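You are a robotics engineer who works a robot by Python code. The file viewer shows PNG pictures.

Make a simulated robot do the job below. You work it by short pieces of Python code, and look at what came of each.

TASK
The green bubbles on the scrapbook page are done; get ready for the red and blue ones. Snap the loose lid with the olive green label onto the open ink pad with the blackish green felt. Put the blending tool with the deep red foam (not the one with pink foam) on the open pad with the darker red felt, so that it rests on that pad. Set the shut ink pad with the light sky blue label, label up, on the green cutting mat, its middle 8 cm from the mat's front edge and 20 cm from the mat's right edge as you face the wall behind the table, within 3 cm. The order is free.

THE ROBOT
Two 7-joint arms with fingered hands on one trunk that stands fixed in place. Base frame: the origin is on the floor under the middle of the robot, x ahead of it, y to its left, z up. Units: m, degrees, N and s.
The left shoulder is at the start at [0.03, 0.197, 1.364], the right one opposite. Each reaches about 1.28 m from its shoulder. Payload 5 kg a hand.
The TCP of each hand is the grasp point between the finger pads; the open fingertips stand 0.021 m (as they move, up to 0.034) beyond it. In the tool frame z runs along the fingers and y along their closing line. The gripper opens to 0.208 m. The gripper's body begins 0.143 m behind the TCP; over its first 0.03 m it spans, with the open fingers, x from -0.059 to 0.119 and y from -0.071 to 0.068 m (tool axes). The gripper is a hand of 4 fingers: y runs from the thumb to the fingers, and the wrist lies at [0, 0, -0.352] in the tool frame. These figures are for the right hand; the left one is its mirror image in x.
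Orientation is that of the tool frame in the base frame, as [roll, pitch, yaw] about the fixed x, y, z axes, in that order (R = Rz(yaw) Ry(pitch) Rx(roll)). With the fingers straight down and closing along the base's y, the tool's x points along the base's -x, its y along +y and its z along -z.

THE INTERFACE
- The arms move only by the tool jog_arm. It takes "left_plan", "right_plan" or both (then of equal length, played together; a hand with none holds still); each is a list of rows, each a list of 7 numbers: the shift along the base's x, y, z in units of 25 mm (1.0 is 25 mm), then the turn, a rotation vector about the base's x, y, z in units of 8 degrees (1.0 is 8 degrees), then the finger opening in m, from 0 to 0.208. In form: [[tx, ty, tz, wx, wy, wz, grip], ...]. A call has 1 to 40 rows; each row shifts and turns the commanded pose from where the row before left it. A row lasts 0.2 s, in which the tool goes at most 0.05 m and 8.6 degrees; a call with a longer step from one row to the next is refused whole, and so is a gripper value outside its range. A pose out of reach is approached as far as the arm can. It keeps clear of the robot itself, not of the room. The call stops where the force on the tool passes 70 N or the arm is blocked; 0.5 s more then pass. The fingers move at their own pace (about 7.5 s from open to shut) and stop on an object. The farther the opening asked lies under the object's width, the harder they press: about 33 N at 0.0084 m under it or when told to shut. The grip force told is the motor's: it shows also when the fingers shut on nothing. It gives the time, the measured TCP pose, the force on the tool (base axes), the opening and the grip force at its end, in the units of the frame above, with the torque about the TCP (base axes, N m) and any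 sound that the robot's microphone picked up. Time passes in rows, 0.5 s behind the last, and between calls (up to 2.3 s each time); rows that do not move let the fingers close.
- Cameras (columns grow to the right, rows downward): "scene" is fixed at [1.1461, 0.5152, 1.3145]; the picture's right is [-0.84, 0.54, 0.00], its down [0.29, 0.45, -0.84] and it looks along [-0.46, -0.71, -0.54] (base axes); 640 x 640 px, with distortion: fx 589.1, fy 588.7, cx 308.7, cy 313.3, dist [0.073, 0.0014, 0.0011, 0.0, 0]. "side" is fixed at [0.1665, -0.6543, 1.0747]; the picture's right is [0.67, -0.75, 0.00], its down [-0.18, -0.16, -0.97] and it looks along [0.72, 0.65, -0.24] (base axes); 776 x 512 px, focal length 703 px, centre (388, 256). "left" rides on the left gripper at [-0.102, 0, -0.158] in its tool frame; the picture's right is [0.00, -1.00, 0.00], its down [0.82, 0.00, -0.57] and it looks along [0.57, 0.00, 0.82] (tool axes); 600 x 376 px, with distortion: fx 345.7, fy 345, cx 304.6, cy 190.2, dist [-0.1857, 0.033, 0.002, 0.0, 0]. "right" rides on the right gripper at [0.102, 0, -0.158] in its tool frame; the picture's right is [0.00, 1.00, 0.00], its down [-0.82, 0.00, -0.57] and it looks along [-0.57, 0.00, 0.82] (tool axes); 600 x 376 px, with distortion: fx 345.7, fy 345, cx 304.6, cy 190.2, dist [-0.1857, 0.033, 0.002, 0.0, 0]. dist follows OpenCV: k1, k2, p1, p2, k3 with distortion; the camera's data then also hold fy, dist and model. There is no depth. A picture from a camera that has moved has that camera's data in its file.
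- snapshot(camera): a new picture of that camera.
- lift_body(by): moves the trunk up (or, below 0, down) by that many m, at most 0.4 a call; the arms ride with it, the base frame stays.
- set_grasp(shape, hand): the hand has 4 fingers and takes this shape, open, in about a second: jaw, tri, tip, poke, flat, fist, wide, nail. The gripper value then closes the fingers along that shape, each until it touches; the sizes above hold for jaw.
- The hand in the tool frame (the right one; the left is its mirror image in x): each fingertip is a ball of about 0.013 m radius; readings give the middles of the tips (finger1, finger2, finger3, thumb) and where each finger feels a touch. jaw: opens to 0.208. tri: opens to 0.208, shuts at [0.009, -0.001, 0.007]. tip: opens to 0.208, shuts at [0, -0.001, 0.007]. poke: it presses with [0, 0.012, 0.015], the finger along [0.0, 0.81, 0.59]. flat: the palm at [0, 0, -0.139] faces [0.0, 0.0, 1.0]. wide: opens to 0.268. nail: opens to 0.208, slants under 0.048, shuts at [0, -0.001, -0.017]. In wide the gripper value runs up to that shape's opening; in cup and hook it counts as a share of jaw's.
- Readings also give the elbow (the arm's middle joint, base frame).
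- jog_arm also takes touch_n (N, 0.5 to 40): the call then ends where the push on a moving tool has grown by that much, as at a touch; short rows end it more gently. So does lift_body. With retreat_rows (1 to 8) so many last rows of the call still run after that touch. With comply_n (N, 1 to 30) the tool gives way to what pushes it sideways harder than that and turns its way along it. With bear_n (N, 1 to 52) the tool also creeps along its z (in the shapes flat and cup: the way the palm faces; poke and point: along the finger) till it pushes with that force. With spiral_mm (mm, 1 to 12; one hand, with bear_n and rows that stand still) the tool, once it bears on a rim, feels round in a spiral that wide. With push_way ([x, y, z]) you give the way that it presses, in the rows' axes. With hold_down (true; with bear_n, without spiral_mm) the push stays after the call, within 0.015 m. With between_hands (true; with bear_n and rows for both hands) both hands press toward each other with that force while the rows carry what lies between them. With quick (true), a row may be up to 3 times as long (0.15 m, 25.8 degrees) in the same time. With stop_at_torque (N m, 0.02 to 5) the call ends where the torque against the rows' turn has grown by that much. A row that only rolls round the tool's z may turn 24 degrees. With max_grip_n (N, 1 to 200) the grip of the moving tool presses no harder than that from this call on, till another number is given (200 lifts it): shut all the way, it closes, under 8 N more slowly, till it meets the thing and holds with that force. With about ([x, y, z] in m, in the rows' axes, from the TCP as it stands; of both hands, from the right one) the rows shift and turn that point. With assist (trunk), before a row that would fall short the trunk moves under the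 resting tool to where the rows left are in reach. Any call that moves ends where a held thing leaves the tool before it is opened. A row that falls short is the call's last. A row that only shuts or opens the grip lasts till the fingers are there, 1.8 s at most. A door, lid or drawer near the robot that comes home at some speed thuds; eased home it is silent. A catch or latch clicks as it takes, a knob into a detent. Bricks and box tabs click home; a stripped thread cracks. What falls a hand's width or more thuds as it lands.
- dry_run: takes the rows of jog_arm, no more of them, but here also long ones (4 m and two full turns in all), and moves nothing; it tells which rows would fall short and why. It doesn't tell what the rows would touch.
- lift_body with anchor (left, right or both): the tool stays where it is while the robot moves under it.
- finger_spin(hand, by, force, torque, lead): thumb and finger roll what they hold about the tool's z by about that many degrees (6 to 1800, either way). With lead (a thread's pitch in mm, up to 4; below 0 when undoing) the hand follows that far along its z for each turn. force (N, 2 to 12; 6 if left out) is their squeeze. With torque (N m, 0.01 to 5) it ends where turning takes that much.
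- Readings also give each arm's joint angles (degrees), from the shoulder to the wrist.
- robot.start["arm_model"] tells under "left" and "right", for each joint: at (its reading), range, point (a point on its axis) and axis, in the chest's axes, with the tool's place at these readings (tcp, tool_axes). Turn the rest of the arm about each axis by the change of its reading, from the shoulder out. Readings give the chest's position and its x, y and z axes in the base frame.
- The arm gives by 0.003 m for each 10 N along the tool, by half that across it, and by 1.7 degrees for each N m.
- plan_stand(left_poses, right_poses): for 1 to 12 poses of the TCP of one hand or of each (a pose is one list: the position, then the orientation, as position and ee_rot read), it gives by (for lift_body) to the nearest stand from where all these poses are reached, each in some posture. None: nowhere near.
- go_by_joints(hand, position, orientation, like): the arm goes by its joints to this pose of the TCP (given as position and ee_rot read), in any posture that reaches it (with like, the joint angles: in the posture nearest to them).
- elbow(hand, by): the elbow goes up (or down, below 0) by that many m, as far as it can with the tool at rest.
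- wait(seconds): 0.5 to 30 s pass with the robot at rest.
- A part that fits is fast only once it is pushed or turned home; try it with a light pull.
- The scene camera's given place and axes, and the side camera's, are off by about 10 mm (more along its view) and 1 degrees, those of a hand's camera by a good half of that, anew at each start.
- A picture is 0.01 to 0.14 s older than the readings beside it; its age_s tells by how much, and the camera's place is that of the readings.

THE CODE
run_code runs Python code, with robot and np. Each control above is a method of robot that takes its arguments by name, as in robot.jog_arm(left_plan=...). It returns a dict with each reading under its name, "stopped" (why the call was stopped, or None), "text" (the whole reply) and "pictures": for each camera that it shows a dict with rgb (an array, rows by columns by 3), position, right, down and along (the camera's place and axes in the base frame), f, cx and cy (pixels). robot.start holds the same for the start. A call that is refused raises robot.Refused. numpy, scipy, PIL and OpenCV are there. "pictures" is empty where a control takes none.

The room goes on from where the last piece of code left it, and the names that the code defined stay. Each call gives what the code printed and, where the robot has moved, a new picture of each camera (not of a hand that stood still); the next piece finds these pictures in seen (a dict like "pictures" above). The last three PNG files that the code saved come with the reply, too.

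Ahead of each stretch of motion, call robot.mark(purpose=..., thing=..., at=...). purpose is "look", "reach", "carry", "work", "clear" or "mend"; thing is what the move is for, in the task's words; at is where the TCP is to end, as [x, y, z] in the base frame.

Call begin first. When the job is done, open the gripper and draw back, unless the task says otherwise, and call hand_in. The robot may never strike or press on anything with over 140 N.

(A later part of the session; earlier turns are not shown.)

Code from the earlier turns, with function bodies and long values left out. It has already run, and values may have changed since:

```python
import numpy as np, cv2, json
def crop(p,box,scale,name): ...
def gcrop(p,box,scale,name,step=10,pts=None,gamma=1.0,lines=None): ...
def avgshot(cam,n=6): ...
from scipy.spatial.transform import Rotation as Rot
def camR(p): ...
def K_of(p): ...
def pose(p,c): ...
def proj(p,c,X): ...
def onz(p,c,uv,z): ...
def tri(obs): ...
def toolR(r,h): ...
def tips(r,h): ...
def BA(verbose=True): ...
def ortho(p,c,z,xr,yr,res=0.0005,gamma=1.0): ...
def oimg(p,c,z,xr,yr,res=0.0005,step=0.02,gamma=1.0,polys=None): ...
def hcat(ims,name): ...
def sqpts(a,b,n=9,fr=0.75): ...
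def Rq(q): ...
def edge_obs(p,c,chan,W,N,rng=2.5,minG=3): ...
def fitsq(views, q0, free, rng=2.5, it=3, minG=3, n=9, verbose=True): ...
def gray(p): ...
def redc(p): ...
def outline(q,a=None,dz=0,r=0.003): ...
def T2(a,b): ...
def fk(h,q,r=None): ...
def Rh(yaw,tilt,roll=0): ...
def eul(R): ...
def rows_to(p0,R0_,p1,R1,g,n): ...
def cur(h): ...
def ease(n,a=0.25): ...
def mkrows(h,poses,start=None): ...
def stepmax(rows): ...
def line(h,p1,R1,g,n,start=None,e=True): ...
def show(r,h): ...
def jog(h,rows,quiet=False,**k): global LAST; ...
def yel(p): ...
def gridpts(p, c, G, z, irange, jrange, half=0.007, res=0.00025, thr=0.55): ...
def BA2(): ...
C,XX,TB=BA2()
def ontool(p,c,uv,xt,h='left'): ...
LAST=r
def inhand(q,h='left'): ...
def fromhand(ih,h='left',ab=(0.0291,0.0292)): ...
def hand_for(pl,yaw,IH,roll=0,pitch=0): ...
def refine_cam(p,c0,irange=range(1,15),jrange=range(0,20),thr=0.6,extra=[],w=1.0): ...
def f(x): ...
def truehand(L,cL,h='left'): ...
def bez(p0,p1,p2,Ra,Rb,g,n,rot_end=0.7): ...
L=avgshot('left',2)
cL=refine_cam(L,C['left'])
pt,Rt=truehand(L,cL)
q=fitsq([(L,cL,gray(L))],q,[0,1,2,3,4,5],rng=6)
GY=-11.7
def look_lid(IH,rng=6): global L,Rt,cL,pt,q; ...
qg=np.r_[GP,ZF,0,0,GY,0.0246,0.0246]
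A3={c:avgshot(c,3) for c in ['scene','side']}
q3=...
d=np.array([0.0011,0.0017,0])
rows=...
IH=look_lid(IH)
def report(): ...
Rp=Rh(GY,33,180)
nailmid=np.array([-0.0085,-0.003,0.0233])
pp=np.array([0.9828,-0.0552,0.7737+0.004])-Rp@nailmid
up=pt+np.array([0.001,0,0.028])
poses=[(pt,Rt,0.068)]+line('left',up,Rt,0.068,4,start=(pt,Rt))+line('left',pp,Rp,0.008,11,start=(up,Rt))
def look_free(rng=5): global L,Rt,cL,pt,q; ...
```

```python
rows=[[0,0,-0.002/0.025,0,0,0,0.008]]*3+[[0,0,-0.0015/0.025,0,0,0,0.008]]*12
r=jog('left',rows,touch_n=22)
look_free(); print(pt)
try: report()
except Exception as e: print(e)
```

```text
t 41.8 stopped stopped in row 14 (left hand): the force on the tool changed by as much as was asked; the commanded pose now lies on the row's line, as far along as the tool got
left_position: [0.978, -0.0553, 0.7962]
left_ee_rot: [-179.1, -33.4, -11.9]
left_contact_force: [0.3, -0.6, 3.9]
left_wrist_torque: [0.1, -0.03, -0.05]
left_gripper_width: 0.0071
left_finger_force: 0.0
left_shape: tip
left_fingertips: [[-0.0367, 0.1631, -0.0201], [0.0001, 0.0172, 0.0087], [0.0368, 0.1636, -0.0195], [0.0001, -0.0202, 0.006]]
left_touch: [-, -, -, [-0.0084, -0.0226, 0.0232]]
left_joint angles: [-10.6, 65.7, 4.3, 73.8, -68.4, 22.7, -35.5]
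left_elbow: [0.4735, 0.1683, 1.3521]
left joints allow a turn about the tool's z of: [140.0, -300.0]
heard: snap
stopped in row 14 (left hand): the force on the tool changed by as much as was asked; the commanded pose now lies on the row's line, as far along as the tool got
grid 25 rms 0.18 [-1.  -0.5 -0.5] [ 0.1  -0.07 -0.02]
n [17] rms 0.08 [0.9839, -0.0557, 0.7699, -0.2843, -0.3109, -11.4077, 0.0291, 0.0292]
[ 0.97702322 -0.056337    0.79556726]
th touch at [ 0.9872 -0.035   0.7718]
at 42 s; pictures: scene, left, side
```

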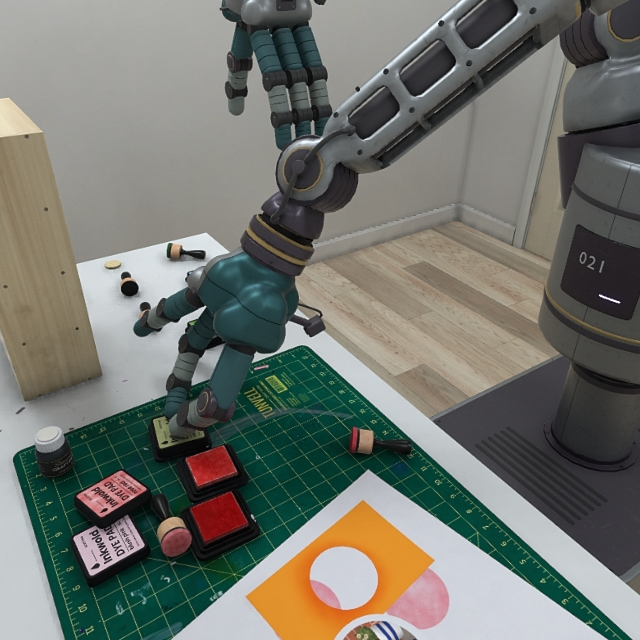

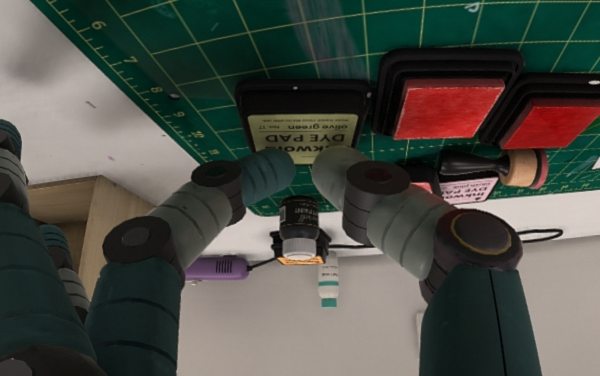

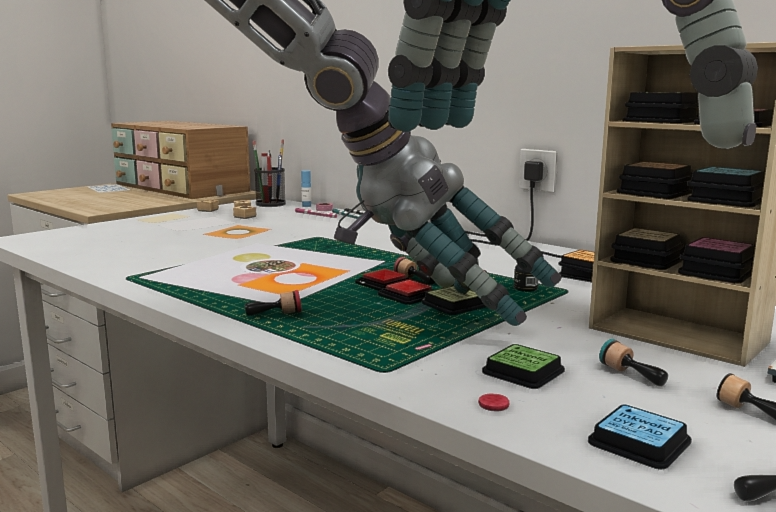

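```python
Rk=Rot.from_euler('xyz',[-0.5,0,GY],degrees=True).as_matrix()@Rh(0,25,180)
e1=np.array([np.cos(np.radians(GY)),np.sin(np.radians(GY)),0])
pk=np.array([0.983,-0.0555,0.772])+0.019*e1-0.007*Rk[:,2]
th=pk+Rk@np.array([0,-0.047,0.006]); pk[2]+=0.7527+0.0197-th[2]
a=pt+[0,0,0.005]; b=pk+[0,0,0.024]
poses=line('left',a,Rt,0.008,2,start=(pt,Rt))+line('left',b,Rk,0.070,10,start=(a,Rt))
robot.mark(purpose="work",thing="loose lid with the olive green label",at=pk.round(3).tolist())
r=jog('left',mkrows('left',poses,start=(pt,Rt)),quiet=True)
L=avgshot('left',2); cL=refine_cam(L,C['left']); pt,Rt=truehand(L,cL)
q=fitsq([(L,cL,gray(L))],q,[0,1,2,3,4,5],rng=4)
r=jog('left',mkrows('left',bez(pt,pk+[0,0,0.016],pk,Rt,Rk,0.070,6),start=(pt,Rt)),touch_n=3)
L=avgshot('left',2); cL=refine_cam(L,C['left']); pt,Rt=truehand(L,cL); print(pt,pk)
q=fitsq([(L,cL,gray(L))],q,[0,1,2,3,4,5],rng=4)
gcrop(L,(180,20,450,220),5,'a.png',lines=[proj(L,cL,outline(q))],gamma=0.5)
```

```text
grid 29 rms 0.11 [-0.8 -1.2 -1.8] [-0.01 -0.14 -0.09]
n [36] rms 0.11 [0.9825, -0.055, 0.7699, -0.0672, -0.3956, -11.1117, 0.0291, 0.0292]
t 46.3 stopped None
left_position: [1.0013, -0.0586, 0.7796]
left_ee_rot: [179.7, -25.2, -11.6]
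left_contact_force: [-0.1, -0.2, 0.1]
left_wrist_torque: [-0.03, -0.02, 0.0]
left_gripper_width: 0.0689
left_finger_force: 0.0
left_shape: tip
left_fingertips: [[-0.0367, 0.1631, -0.0201], [-0.0001, 0.0469, 0.0092], [0.0368, 0.1636, -0.0195], [0.0, -0.0496, 0.0059]]
left_joint angles: [-4.9, 73.8, 17.1, 56.3, -56.4, 39.2, -57.9]
left_elbow: [0.4981, 0.1793, 1.2805]
left joints allow a turn about the tool's z of: [120.0, -280.0]
grid 25 rms 0.13 [0.2 0.3 0.3] [ 0.01 -0.08 -0.15]
[ 1.00168259 -0.05880273  0.77963436] [ 0.9987196  -0.05869884  0.77824779]
n [36] rms 0.05 [0.9825, -0.055, 0.77, -0.0833, -0.4729, -11.028, 0.0291, 0.0292]
at 46 s; pictures: scene, left, side, a.png
```

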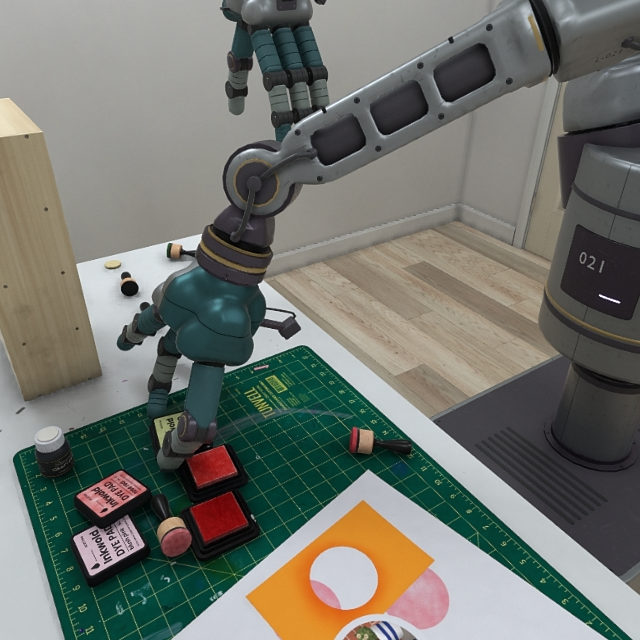

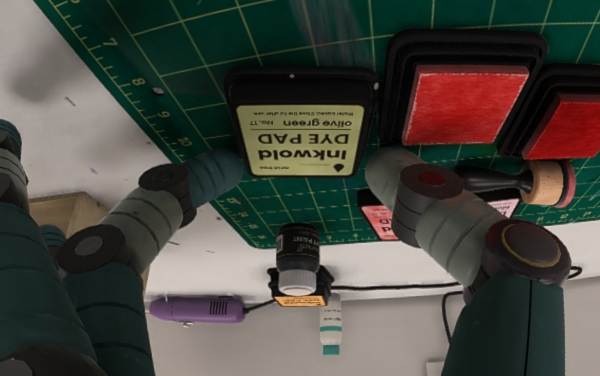

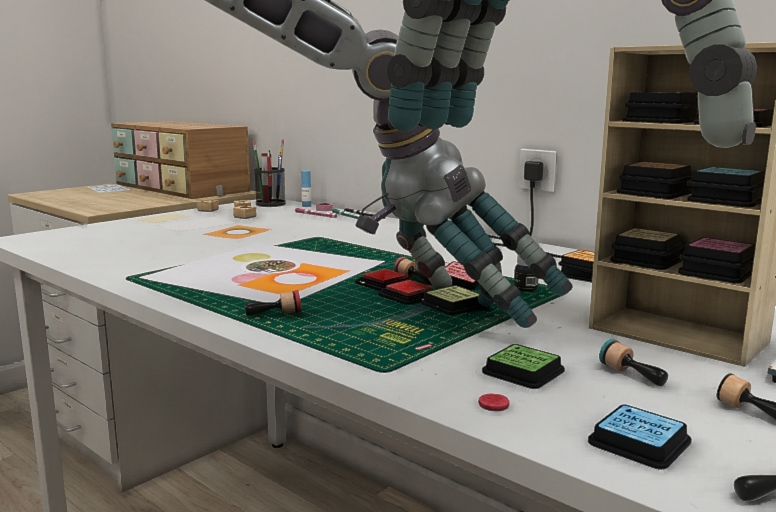

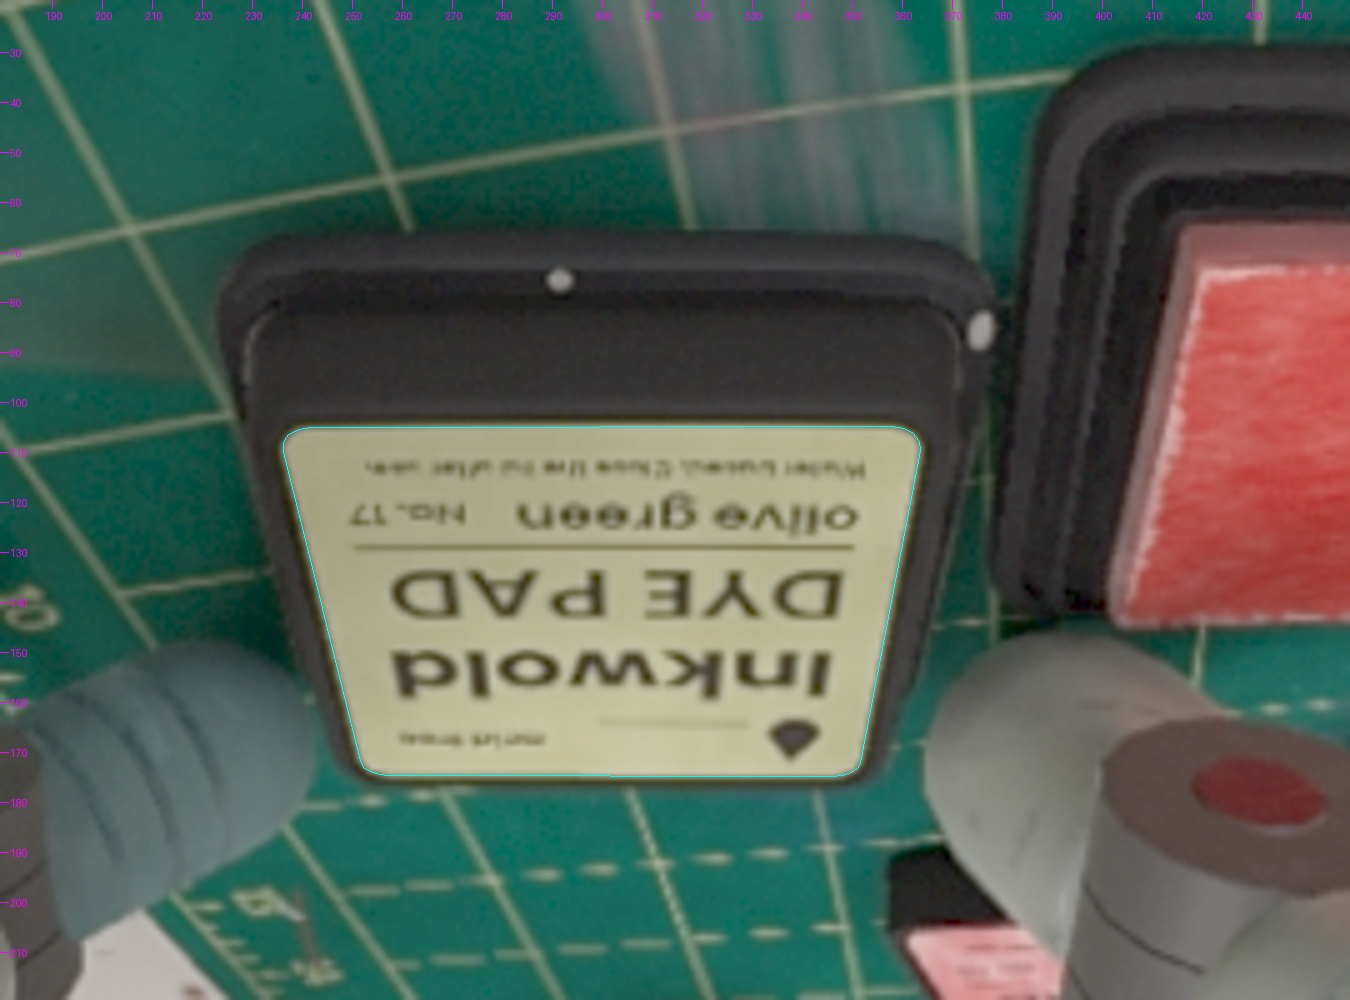

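```python
d=-0.0025*e1+[0,-0.0005,-0.0017]
rows=[list(d/0.025)+[0,0,0,0.070],[0]*6+[0.05],[0]*6+[0.05]]+[[0,0,dz/0.025,0,0,0,0.05] for dz in(0.002,0.003,0.002)]
r=jog('left',rows,max_grip_n=7)
L=avgshot('left',2); cL=refine_cam(L,C['left']); pt,Rt=truehand(L,cL); print(pt)
qq=q.copy(); qq[2]+=0.006
q=fitsq([(L,cL,gray(L))],qq,[0,1,2,3,4,5],rng=9)
A4={c:avgshot(c,3) for c in ['scene','side']}
gcrop(L,(180,20,450,220),4,'a.png',lines=[proj(L,cL,outline(q)),proj(L,cL,outline(qg,0.0365,-0.0125,r=0.008))],gamma=0.5)
gcrop(A4['side'],(410,265,500,325),12,'b.png',lines=[proj(A3['side'],C['side'],o) for o in[outline(qg,0.0365,-0.0125,r=0.008)]],gamma=0.6)
```

```text
t 48.3 stopped None
left_position: [0.9991, -0.0576, 0.7841]
left_ee_rot: [179.7, -25.2, -11.6]
left_contact_force: [-0.6, 0.3, -1.5]
left_wrist_torque: [0.02, -0.02, 0.01]
left_gripper_width: 0.0634
left_finger_force: 7.2
left_shape: tip
left_fingertips: [[-0.0365, 0.1265, 0.006], [0.0001, 0.0429, 0.0078], [0.0364, 0.1269, 0.0045], [-0.0001, -0.0465, 0.0061]]
left_touch: [-, [-0.0017, 0.0318, 0.0094], -, [-0.0013, -0.035, 0.0086]]
left_joint angles: [-5.0, 73.0, 16.9, 57.3, -56.5, 39.1, -57.4]
left_elbow: [0.496, 0.1816, 1.2876]
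left joints allow a turn about the tool's z of: [120.0, -280.0]
grid 24 rms 0.13 [ 0.7 -1.3 -0.9] [ 0.01 -0.09 -0.11]
[ 0.99778817 -0.05699102  0.78340204]
n [36] rms 0.08 [0.9815, -0.0525, 0.775, -0.7387, -2.8518, -10.7518, 0.0291, 0.0292]
at 48 s; pictures: scene, left, side, a.png, b.png
```

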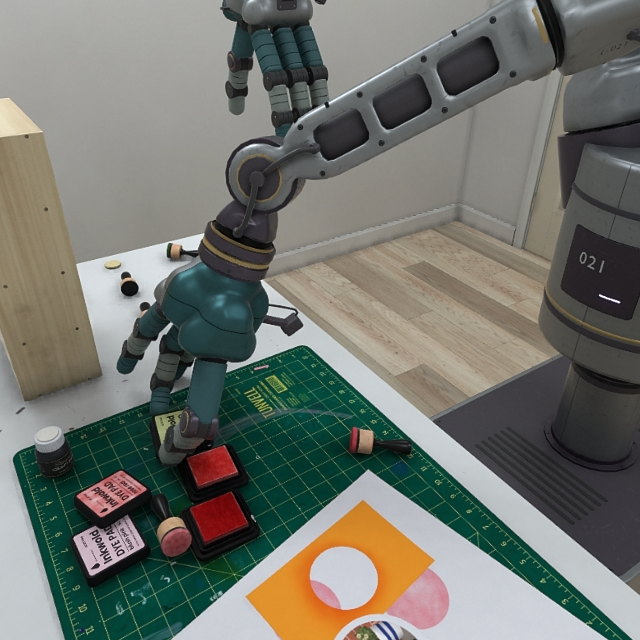

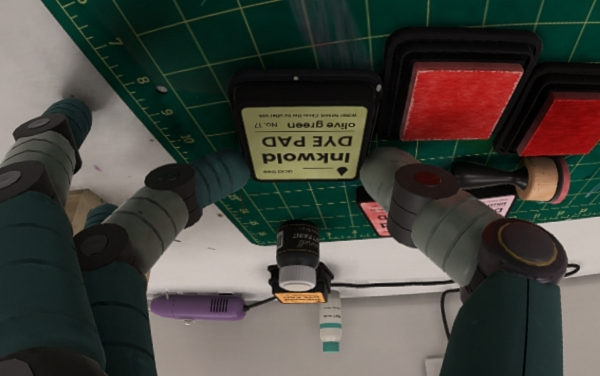

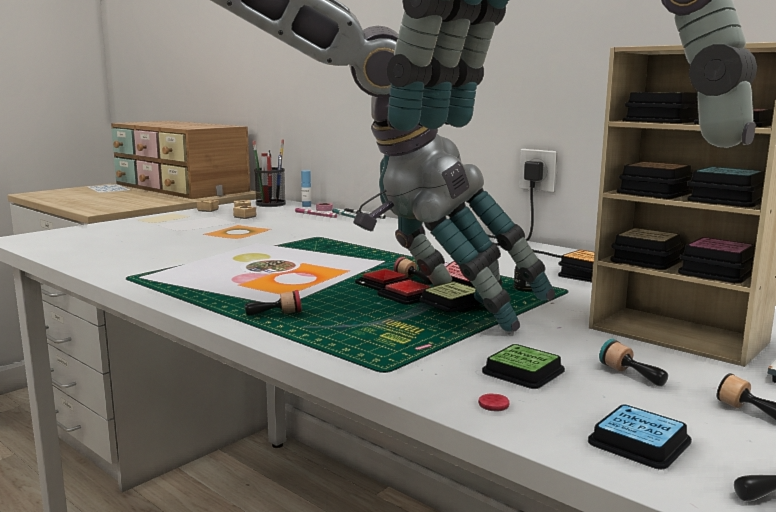

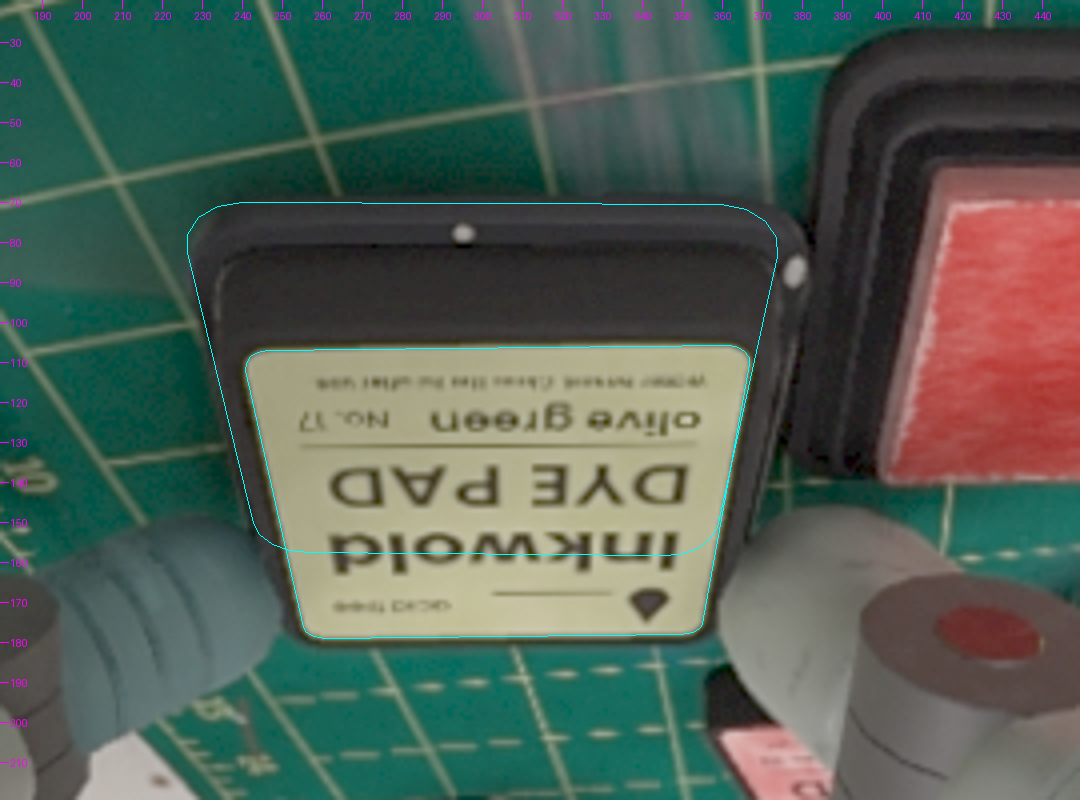

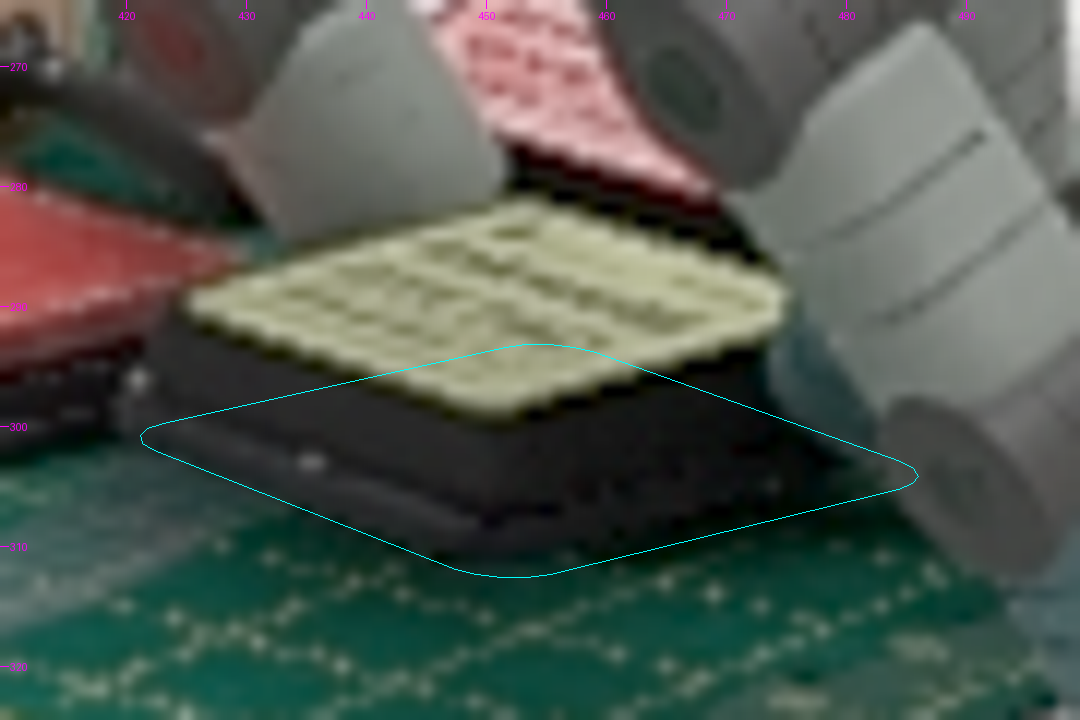

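```python
robot.mark(purpose="work",thing="ink pad with the olive green lid",at=[0.998,-0.06,0.778])
r=jog('left',[[0,-0.002/0.025,-0.002/0.025,0,0,0,0.05],[0,-0.001/0.025,-0.0025/0.025,0,0,0,0.05],[0,0,-0.0015/0.025,0,0,0,0.05],[0]*6+[0.05],[0]*6+[0.069]])
Fo=T2((350.8,439.2),(299.2,300.3)); He=T2((410,446.8),(245,308.7)); Wo=T2((365.5,441),(287.5,302))
ax=(Fo-He); Lt=np.linalg.norm(ax); ax/=Lt; TY=np.degrees(np.arctan2(ax[1],ax[0])); print(Fo,He,Wo,TY,np.degrees(np.arcsin(ax[2])),(Fo-Wo)@ax)
Rw=Rot.from_euler('xyz',[-4.5,0,TY-3],degrees=True).as_matrix()@Rh(0,52,180)
wp=Fo-0.0185*ax
pw=wp-0.007*Rw[:,2]
nl=pw+Rw@np.array([-0.009,-0.040,0.0233]); pw[2]+=0.7527+0.0003-nl[2]
for v in [[0,-.031,.006],[0,.029,.008],[-.037,.1635,-.019],[-.037,.138,-.003],[-.037,.11,.008],[-.119,0,-.143],[0,0,-.352]]:
    w=pw+Rw@np.array(v); print(w.round(4),((Fo-w)@ax).round(4))
p_,R_=cur('left'); pre=pw+[0,0,0.045]
n=18; poses=[]; w=Rot.from_matrix(Rw@R_.T).as_rotvec(); a=p_+[0.002,0,0.085]; b=pre+[0.02,-0.01,0.06]
ss=ease(n,0.35)
for s in ss:
    u=np.clip((s-0.1)/0.85,0,1); u=u*u*(3-2*u)
    poses.append(((1-s)**3*p_+3*s*(1-s)**2*a+3*s*s*(1-s)*b+s**3*pre,Rot.from_rotvec(w*u).as_matrix()@R_,0.069 if s<0.3 else 0.05))
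rows=mkrows('left',poses); print(stepmax(rows),[p.round(3).tolist() for p,_,_ in poses[:6]])
dr=robot.dry_run(left_plan=rows)['text']; print(dr)
if dr.startswith('every row') and LAST['left_gripper_width']>0.066:
    robot.mark(purpose="reach",thing="blending tool with the deep red foam",at=pw.round(3).tolist())
    r=jog('left',rows); print(pre,eul(Rw))
```

```text
t 49.9 stopped None
left_position: [0.9983, -0.0607, 0.7804]
left_ee_rot: [178.9, -25.2, -11.2]
left_contact_force: [1.4, 1.0, 3.7]
left_mean force: [0.71, 1.07, 3.33]
left_wrist_torque: [-0.41, 0.19, 0.03]
left_gripper_width: 0.0671
left_finger_force: 0.0
left_shape: tip
left_fingertips: [[-0.0375, 0.1247, 0.0065], [0.0003, 0.0461, 0.0079], [0.0367, 0.1246, 0.0064], [0.0005, -0.0497, 0.0065]]
left_touch: [[-0.0432, 0.1297, 0.0157], -, -, -]
left_joint angles: [-4.6, 73.5, 17.4, 56.9, -56.0, 38.9, -57.9]
left_elbow: [0.4966, 0.1836, 1.2847]
left joints allow a turn about the tool's z of: [120.0, -280.0]
[0.80272819 0.0857753  0.76941323] [0.74103558 0.131406   0.76134497] [0.78845871 0.09658218 0.76778793] -36.488338254620125 6.00233821229697 0.017970583035599404
[0.807  0.1211 0.7714] 0.0173
[0.7701 0.0739 0.7749] 0.0185
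[ 0.6502 -0.0024  0.7729] 0.0694
[0.6756 0.0086 0.7611] 0.0569
[0.6997 0.0243 0.7522] 0.0478
[0.6401 0.2184 0.7718] 0.2082
[0.5806 0.29   0.9936] 0.2749
(np.float64(0.0289), np.float64(4.93)) [[0.998, -0.061, 0.783], [0.998, -0.06, 0.789], [0.995, -0.058, 0.799], [0.989, -0.053, 0.811], [0.978, -0.044, 0.824], [0.962, -0.032, 0.835]]
every row is in reach
left fingertips at the last pose, as now bent (base frame): [[0.69, 0.012, 0.796], [0.76, 0.059, 0.818], [0.728, -0.014, 0.854], [0.819, 0.135, 0.813]]
t 54.6 stopped None
left_position: [0.7846, 0.0983, 0.8203]
left_ee_rot: [173.9, -51.8, -34.7]
left_contact_force: [0.4, 0.2, 0.5]
left_wrist_torque: [-0.03, 0.01, -0.01]
left_gripper_width: 0.0514
left_finger_force: 0.1
left_shape: tip
left_fingertips: [[-0.0368, 0.1634, -0.0179], [-0.0007, 0.0377, 0.0084], [0.0365, 0.1599, -0.0149], [-0.0001, -0.0403, 0.0058]]
left_joint angles: [-1.2, 46.9, -17.8, 115.0, -63.9, -38.2, -71.6]
left_elbow: [0.4088, 0.3034, 1.4501]
left joints allow a turn about the tool's z of: [160.0, -360.0]
[0.78389411 0.10048493 0.82250929] [172.71523146232846, -51.774499285260525, -33.75374639404563]
at 55 s; pictures: scene, left, side
```

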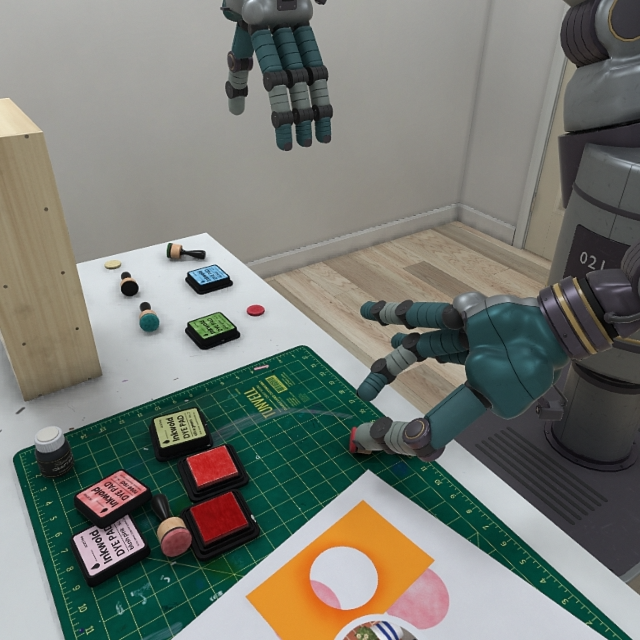

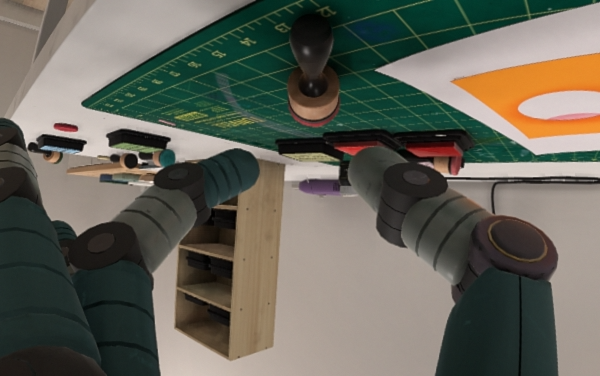

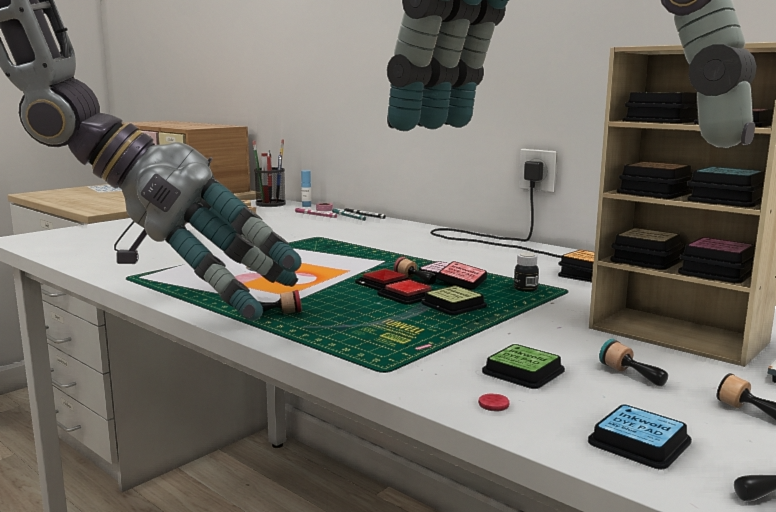

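```python
A5={c:avgshot(c,3) for c in ['scene','side','left']}; L=A5['left']
qs=fitsq([(A5[c],C[c],gray(A5[c])) for c in['scene','side']],[0.982,-0.0555,0.770,0,0,-11,0.0291,0.0292],[0,1,2,3,4,5])
cL=refine_cam(L,C['left'],irange=range(0,8),jrange=range(2,14)); pt,Rt=truehand(L,cL); print(pt,eul(Rt))
PROF=[(0,0.0165),(0.006,0.0165),(0.009,0.016),(0.026,0.016),(0.037,0.003),(0.055,0.0075),(0.07,0.0095),(0.077,0.006)]
def rings(F,a):
    u=np.cross(a,[0.3,0.5,0.8]); u/=np.linalg.norm(u); v=np.cross(a,u); t=np.linspace(0,2*np.pi,30)
    return [F-a*s+r*(np.outer(np.cos(t),u)+np.outer(np.sin(t),v)) for s,r in PROF]
gcrop(L,(200,0,430,180),5,'a.png',lines=[proj(L,cL,o) for o in rings(Fo,ax)],gamma=0.6)
```

```text
n [36, 36] rms 0.15 [0.9811, -0.0569, 0.7699, 0.2473, -0.7557, -10.2215, 0.0291, 0.0292]
grid 33 rms 0.14 [-2.5  1.3 -2.6] [ 0.07 -0.05  0.03]
[0.78097185 0.09791797 0.82166151] [173.95736401462972, -51.73169014635654, -34.797719368604966]
at 55 s; pictures: a.png
```

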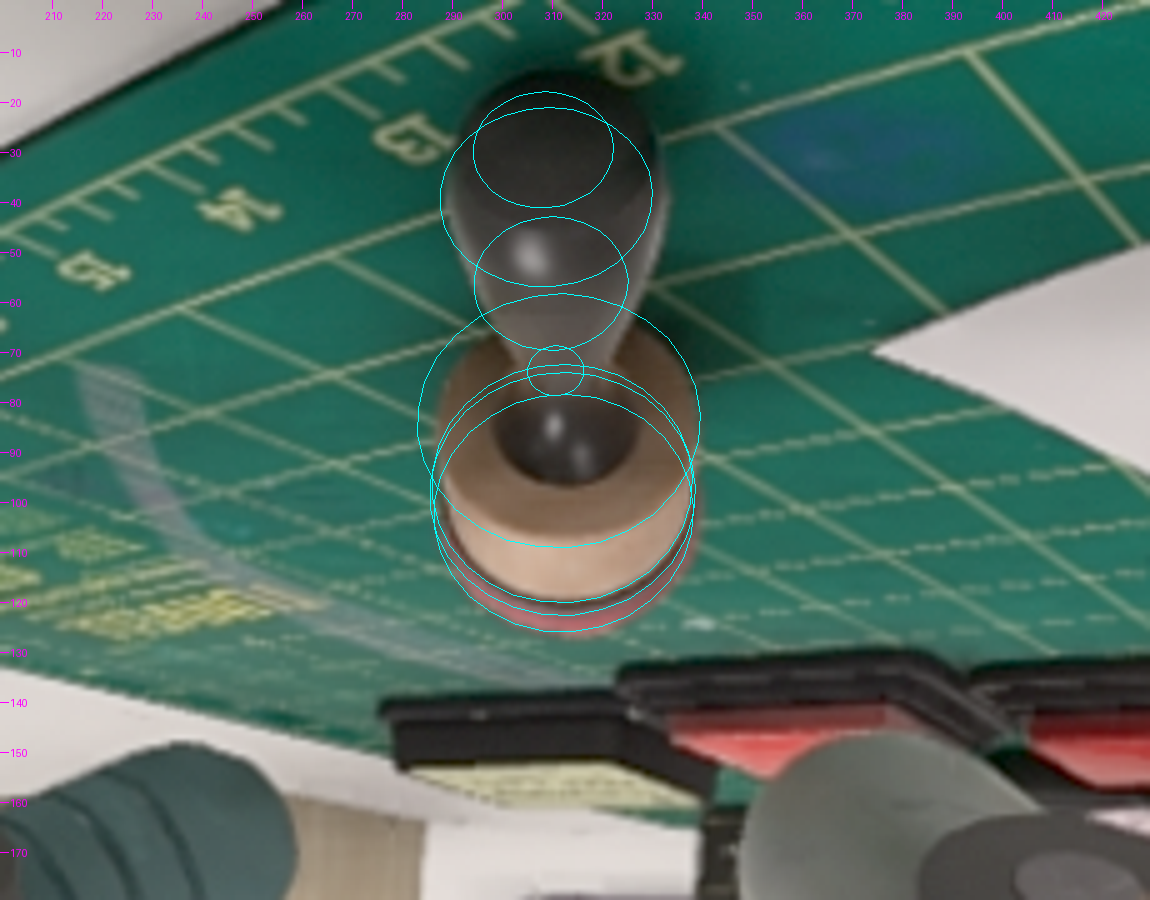

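```python
p_,R_=cur('left'); pm=0.4*p_+0.6*pt
e2t=np.array([-ax[1],ax[0],0])
goal=pw+0.0002*e2t
r=jog('left',mkrows('left',bez(pm,goal+[0,0,0.03],goal-[0,0,0.0005],Rt,Rw,0.046,10),start=(pm,Rt)),touch_n=3)
A6={c:avgshot(c,2) for c in ['scene','side','left']}; L=A6['left']; print(goal)
gcrop(L,(200,80,430,230),5,'a.png',lines=[proj(L,C['left'],o) for o in rings(Fo,ax)],gamma=0.6)
gcrop(A6['scene'],(330,390,450,490),8,'b.png',pts=proj(A6['scene'],C['scene'],tips(LAST,'left')),gamma=0.7)
```

```text
t 58.0 stopped stopped in row 10 (left hand): the force on the tool changed by as much as was asked; the commanded pose now lies on the row's line, as far along as the tool got
left_position: [0.7854, 0.1022, 0.7774]
left_ee_rot: [172.7, -51.7, -33.2]
left_contact_force: [-0.6, 0.7, 1.0]
left_wrist_torque: [0.04, -0.01, 0.02]
left_gripper_width: 0.0458
left_finger_force: 0.1
left_shape: tip
left_fingertips: [[-0.0368, 0.16, -0.0161], [-0.0001, 0.0364, 0.0079], [0.0375, 0.1638, -0.02], [0.0003, -0.0383, 0.0057]]
left_touch: [-, -, -, [-0.0086, -0.043, 0.024]]
left_joint angles: [0.8, 51.7, -17.6, 112.8, -62.1, -40.6, -73.8]
left_elbow: [0.4287, 0.3049, 1.4164]
left joints allow a turn about the tool's z of: [160.0, -360.0]
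stopped in row 10 (left hand): the force on the tool changed by as much as was asked; the commanded pose now lies on the row's line, as far along as the tool got
[0.78401239 0.10064484 0.77750929]
at 58 s; pictures: scene, left, side, a.png, b.png
```

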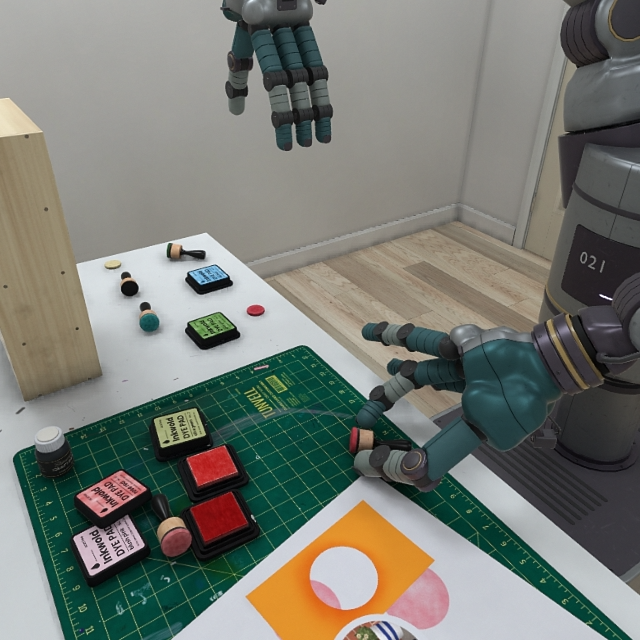

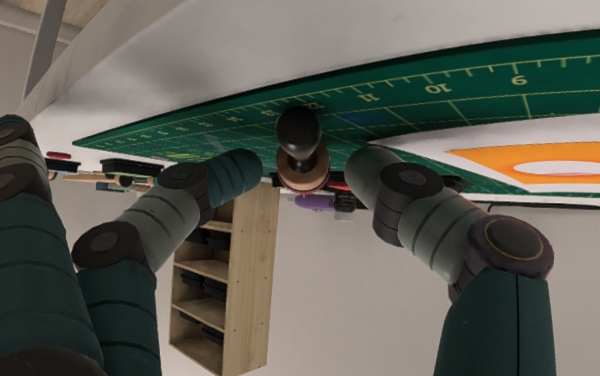

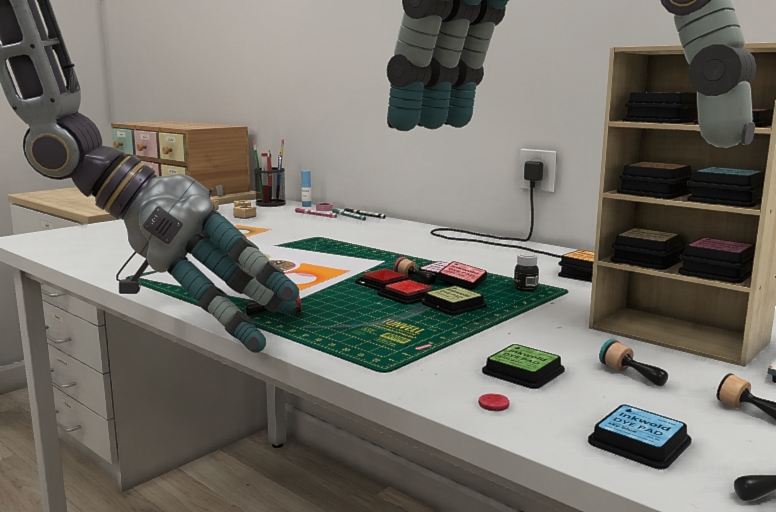

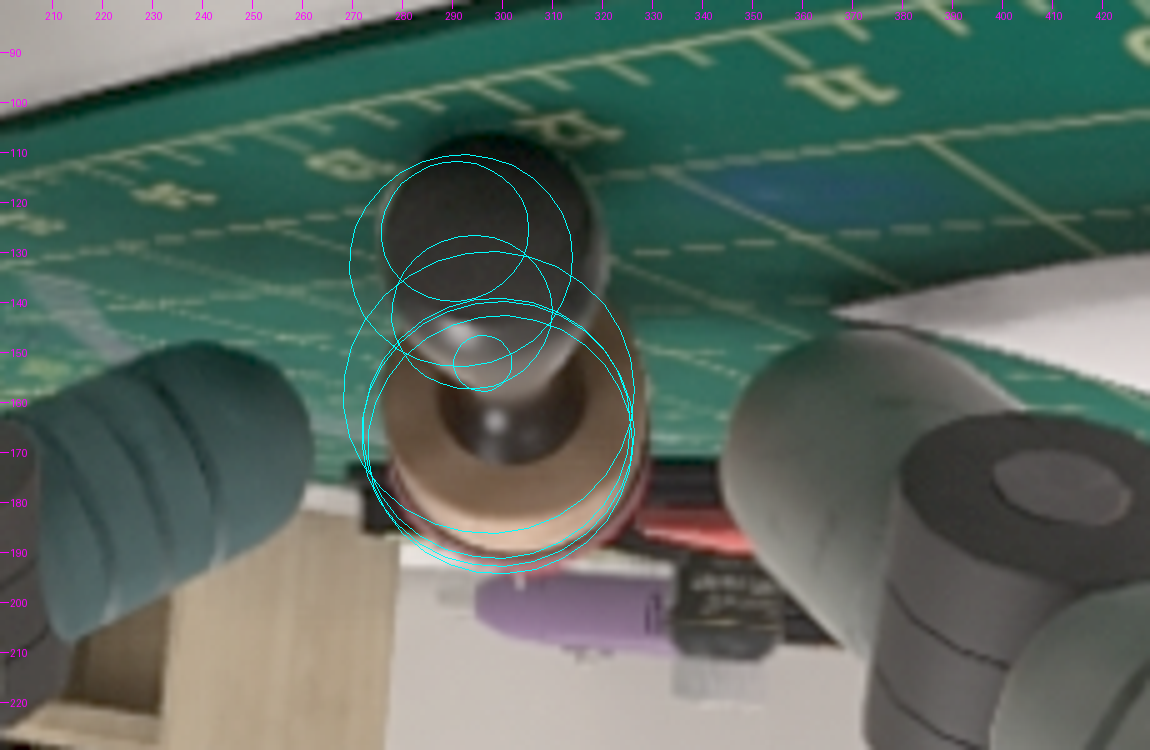

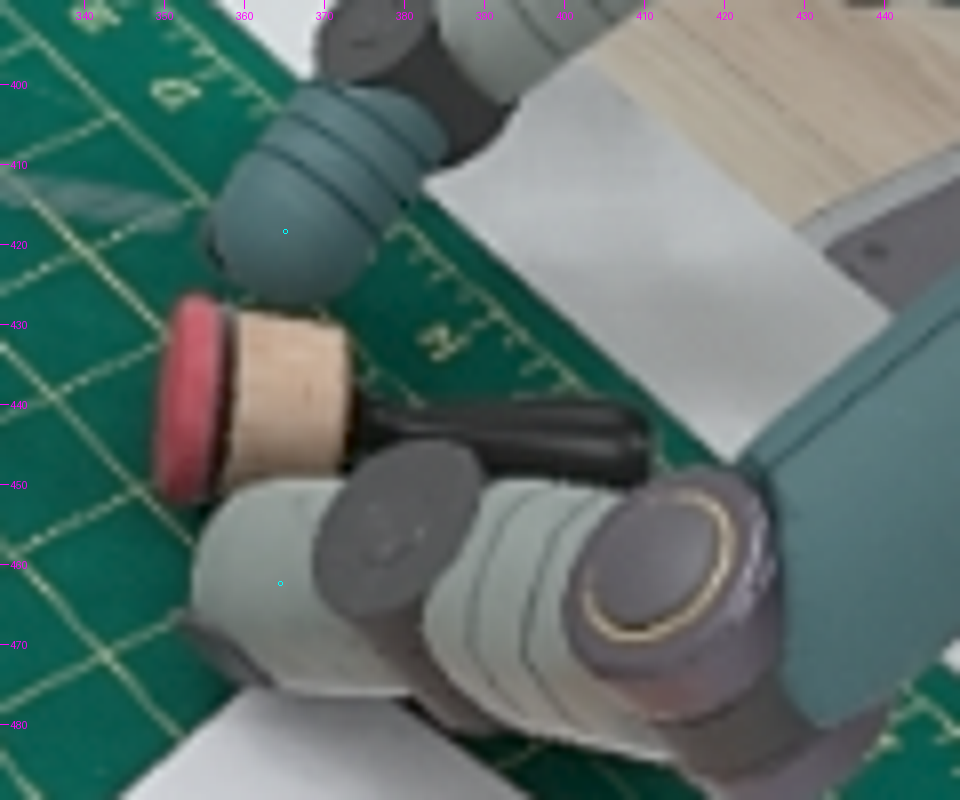

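```python
r=jog('left',[[0,0,0.0005/0.025,0,0,0,0.04],[0]*6+[0.018],[0]*6+[0.018]],max_grip_n=7)
A7={c:avgshot(c,3) for c in ['scene','side','left']}; L=A7['left']
gcrop(L,(200,80,430,230),5,'a.png',gamma=0.6)
gcrop(A7['scene'],(330,390,450,490),8,'b.png',pts=proj(A7['scene'],C['scene'],tips(LAST,'left')),lines=[proj(A7['scene'],C['scene'],o) for o in rings(Fo,ax)],gamma=0.7)
print(tips(LAST,'left').round(4))
```

```text
t 60.1 stopped None
left_position: [0.7859, 0.1008, 0.7788]
left_ee_rot: [172.6, -51.9, -33.1]
left_contact_force: [0.2, -1.4, -0.3]
left_mean force: [0.01, -0.23, -0.05]
left_wrist_torque: [0.0, 0.01, 0.01]
left_gripper_width: 0.025
left_finger_force: 6.8
left_shape: tip
left_fingertips: [[-0.0376, 0.1436, -0.0038], [0.0005, 0.0238, 0.0082], [0.0371, 0.1402, -0.0034], [-0.0005, -0.0282, 0.005]]
left_touch: [-, [-0.0021, 0.0141, 0.009], -, [-0.0014, -0.015, 0.0083]]
left_joint angles: [0.7, 51.7, -17.5, 112.8, -62.0, -40.5, -73.7]
left_elbow: [0.4309, 0.3066, 1.4157]
left joints allow a turn about the tool's z of: [160.0, -360.0]
[[ 0.6743  0.0042  0.7629]
 [ 0.776   0.0778  0.7761]
 [ 0.7153 -0.0186  0.8212]
 [ 0.8062  0.1202  0.7731]]
at 60 s; pictures: scene, left, side, a.png, b.png
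```

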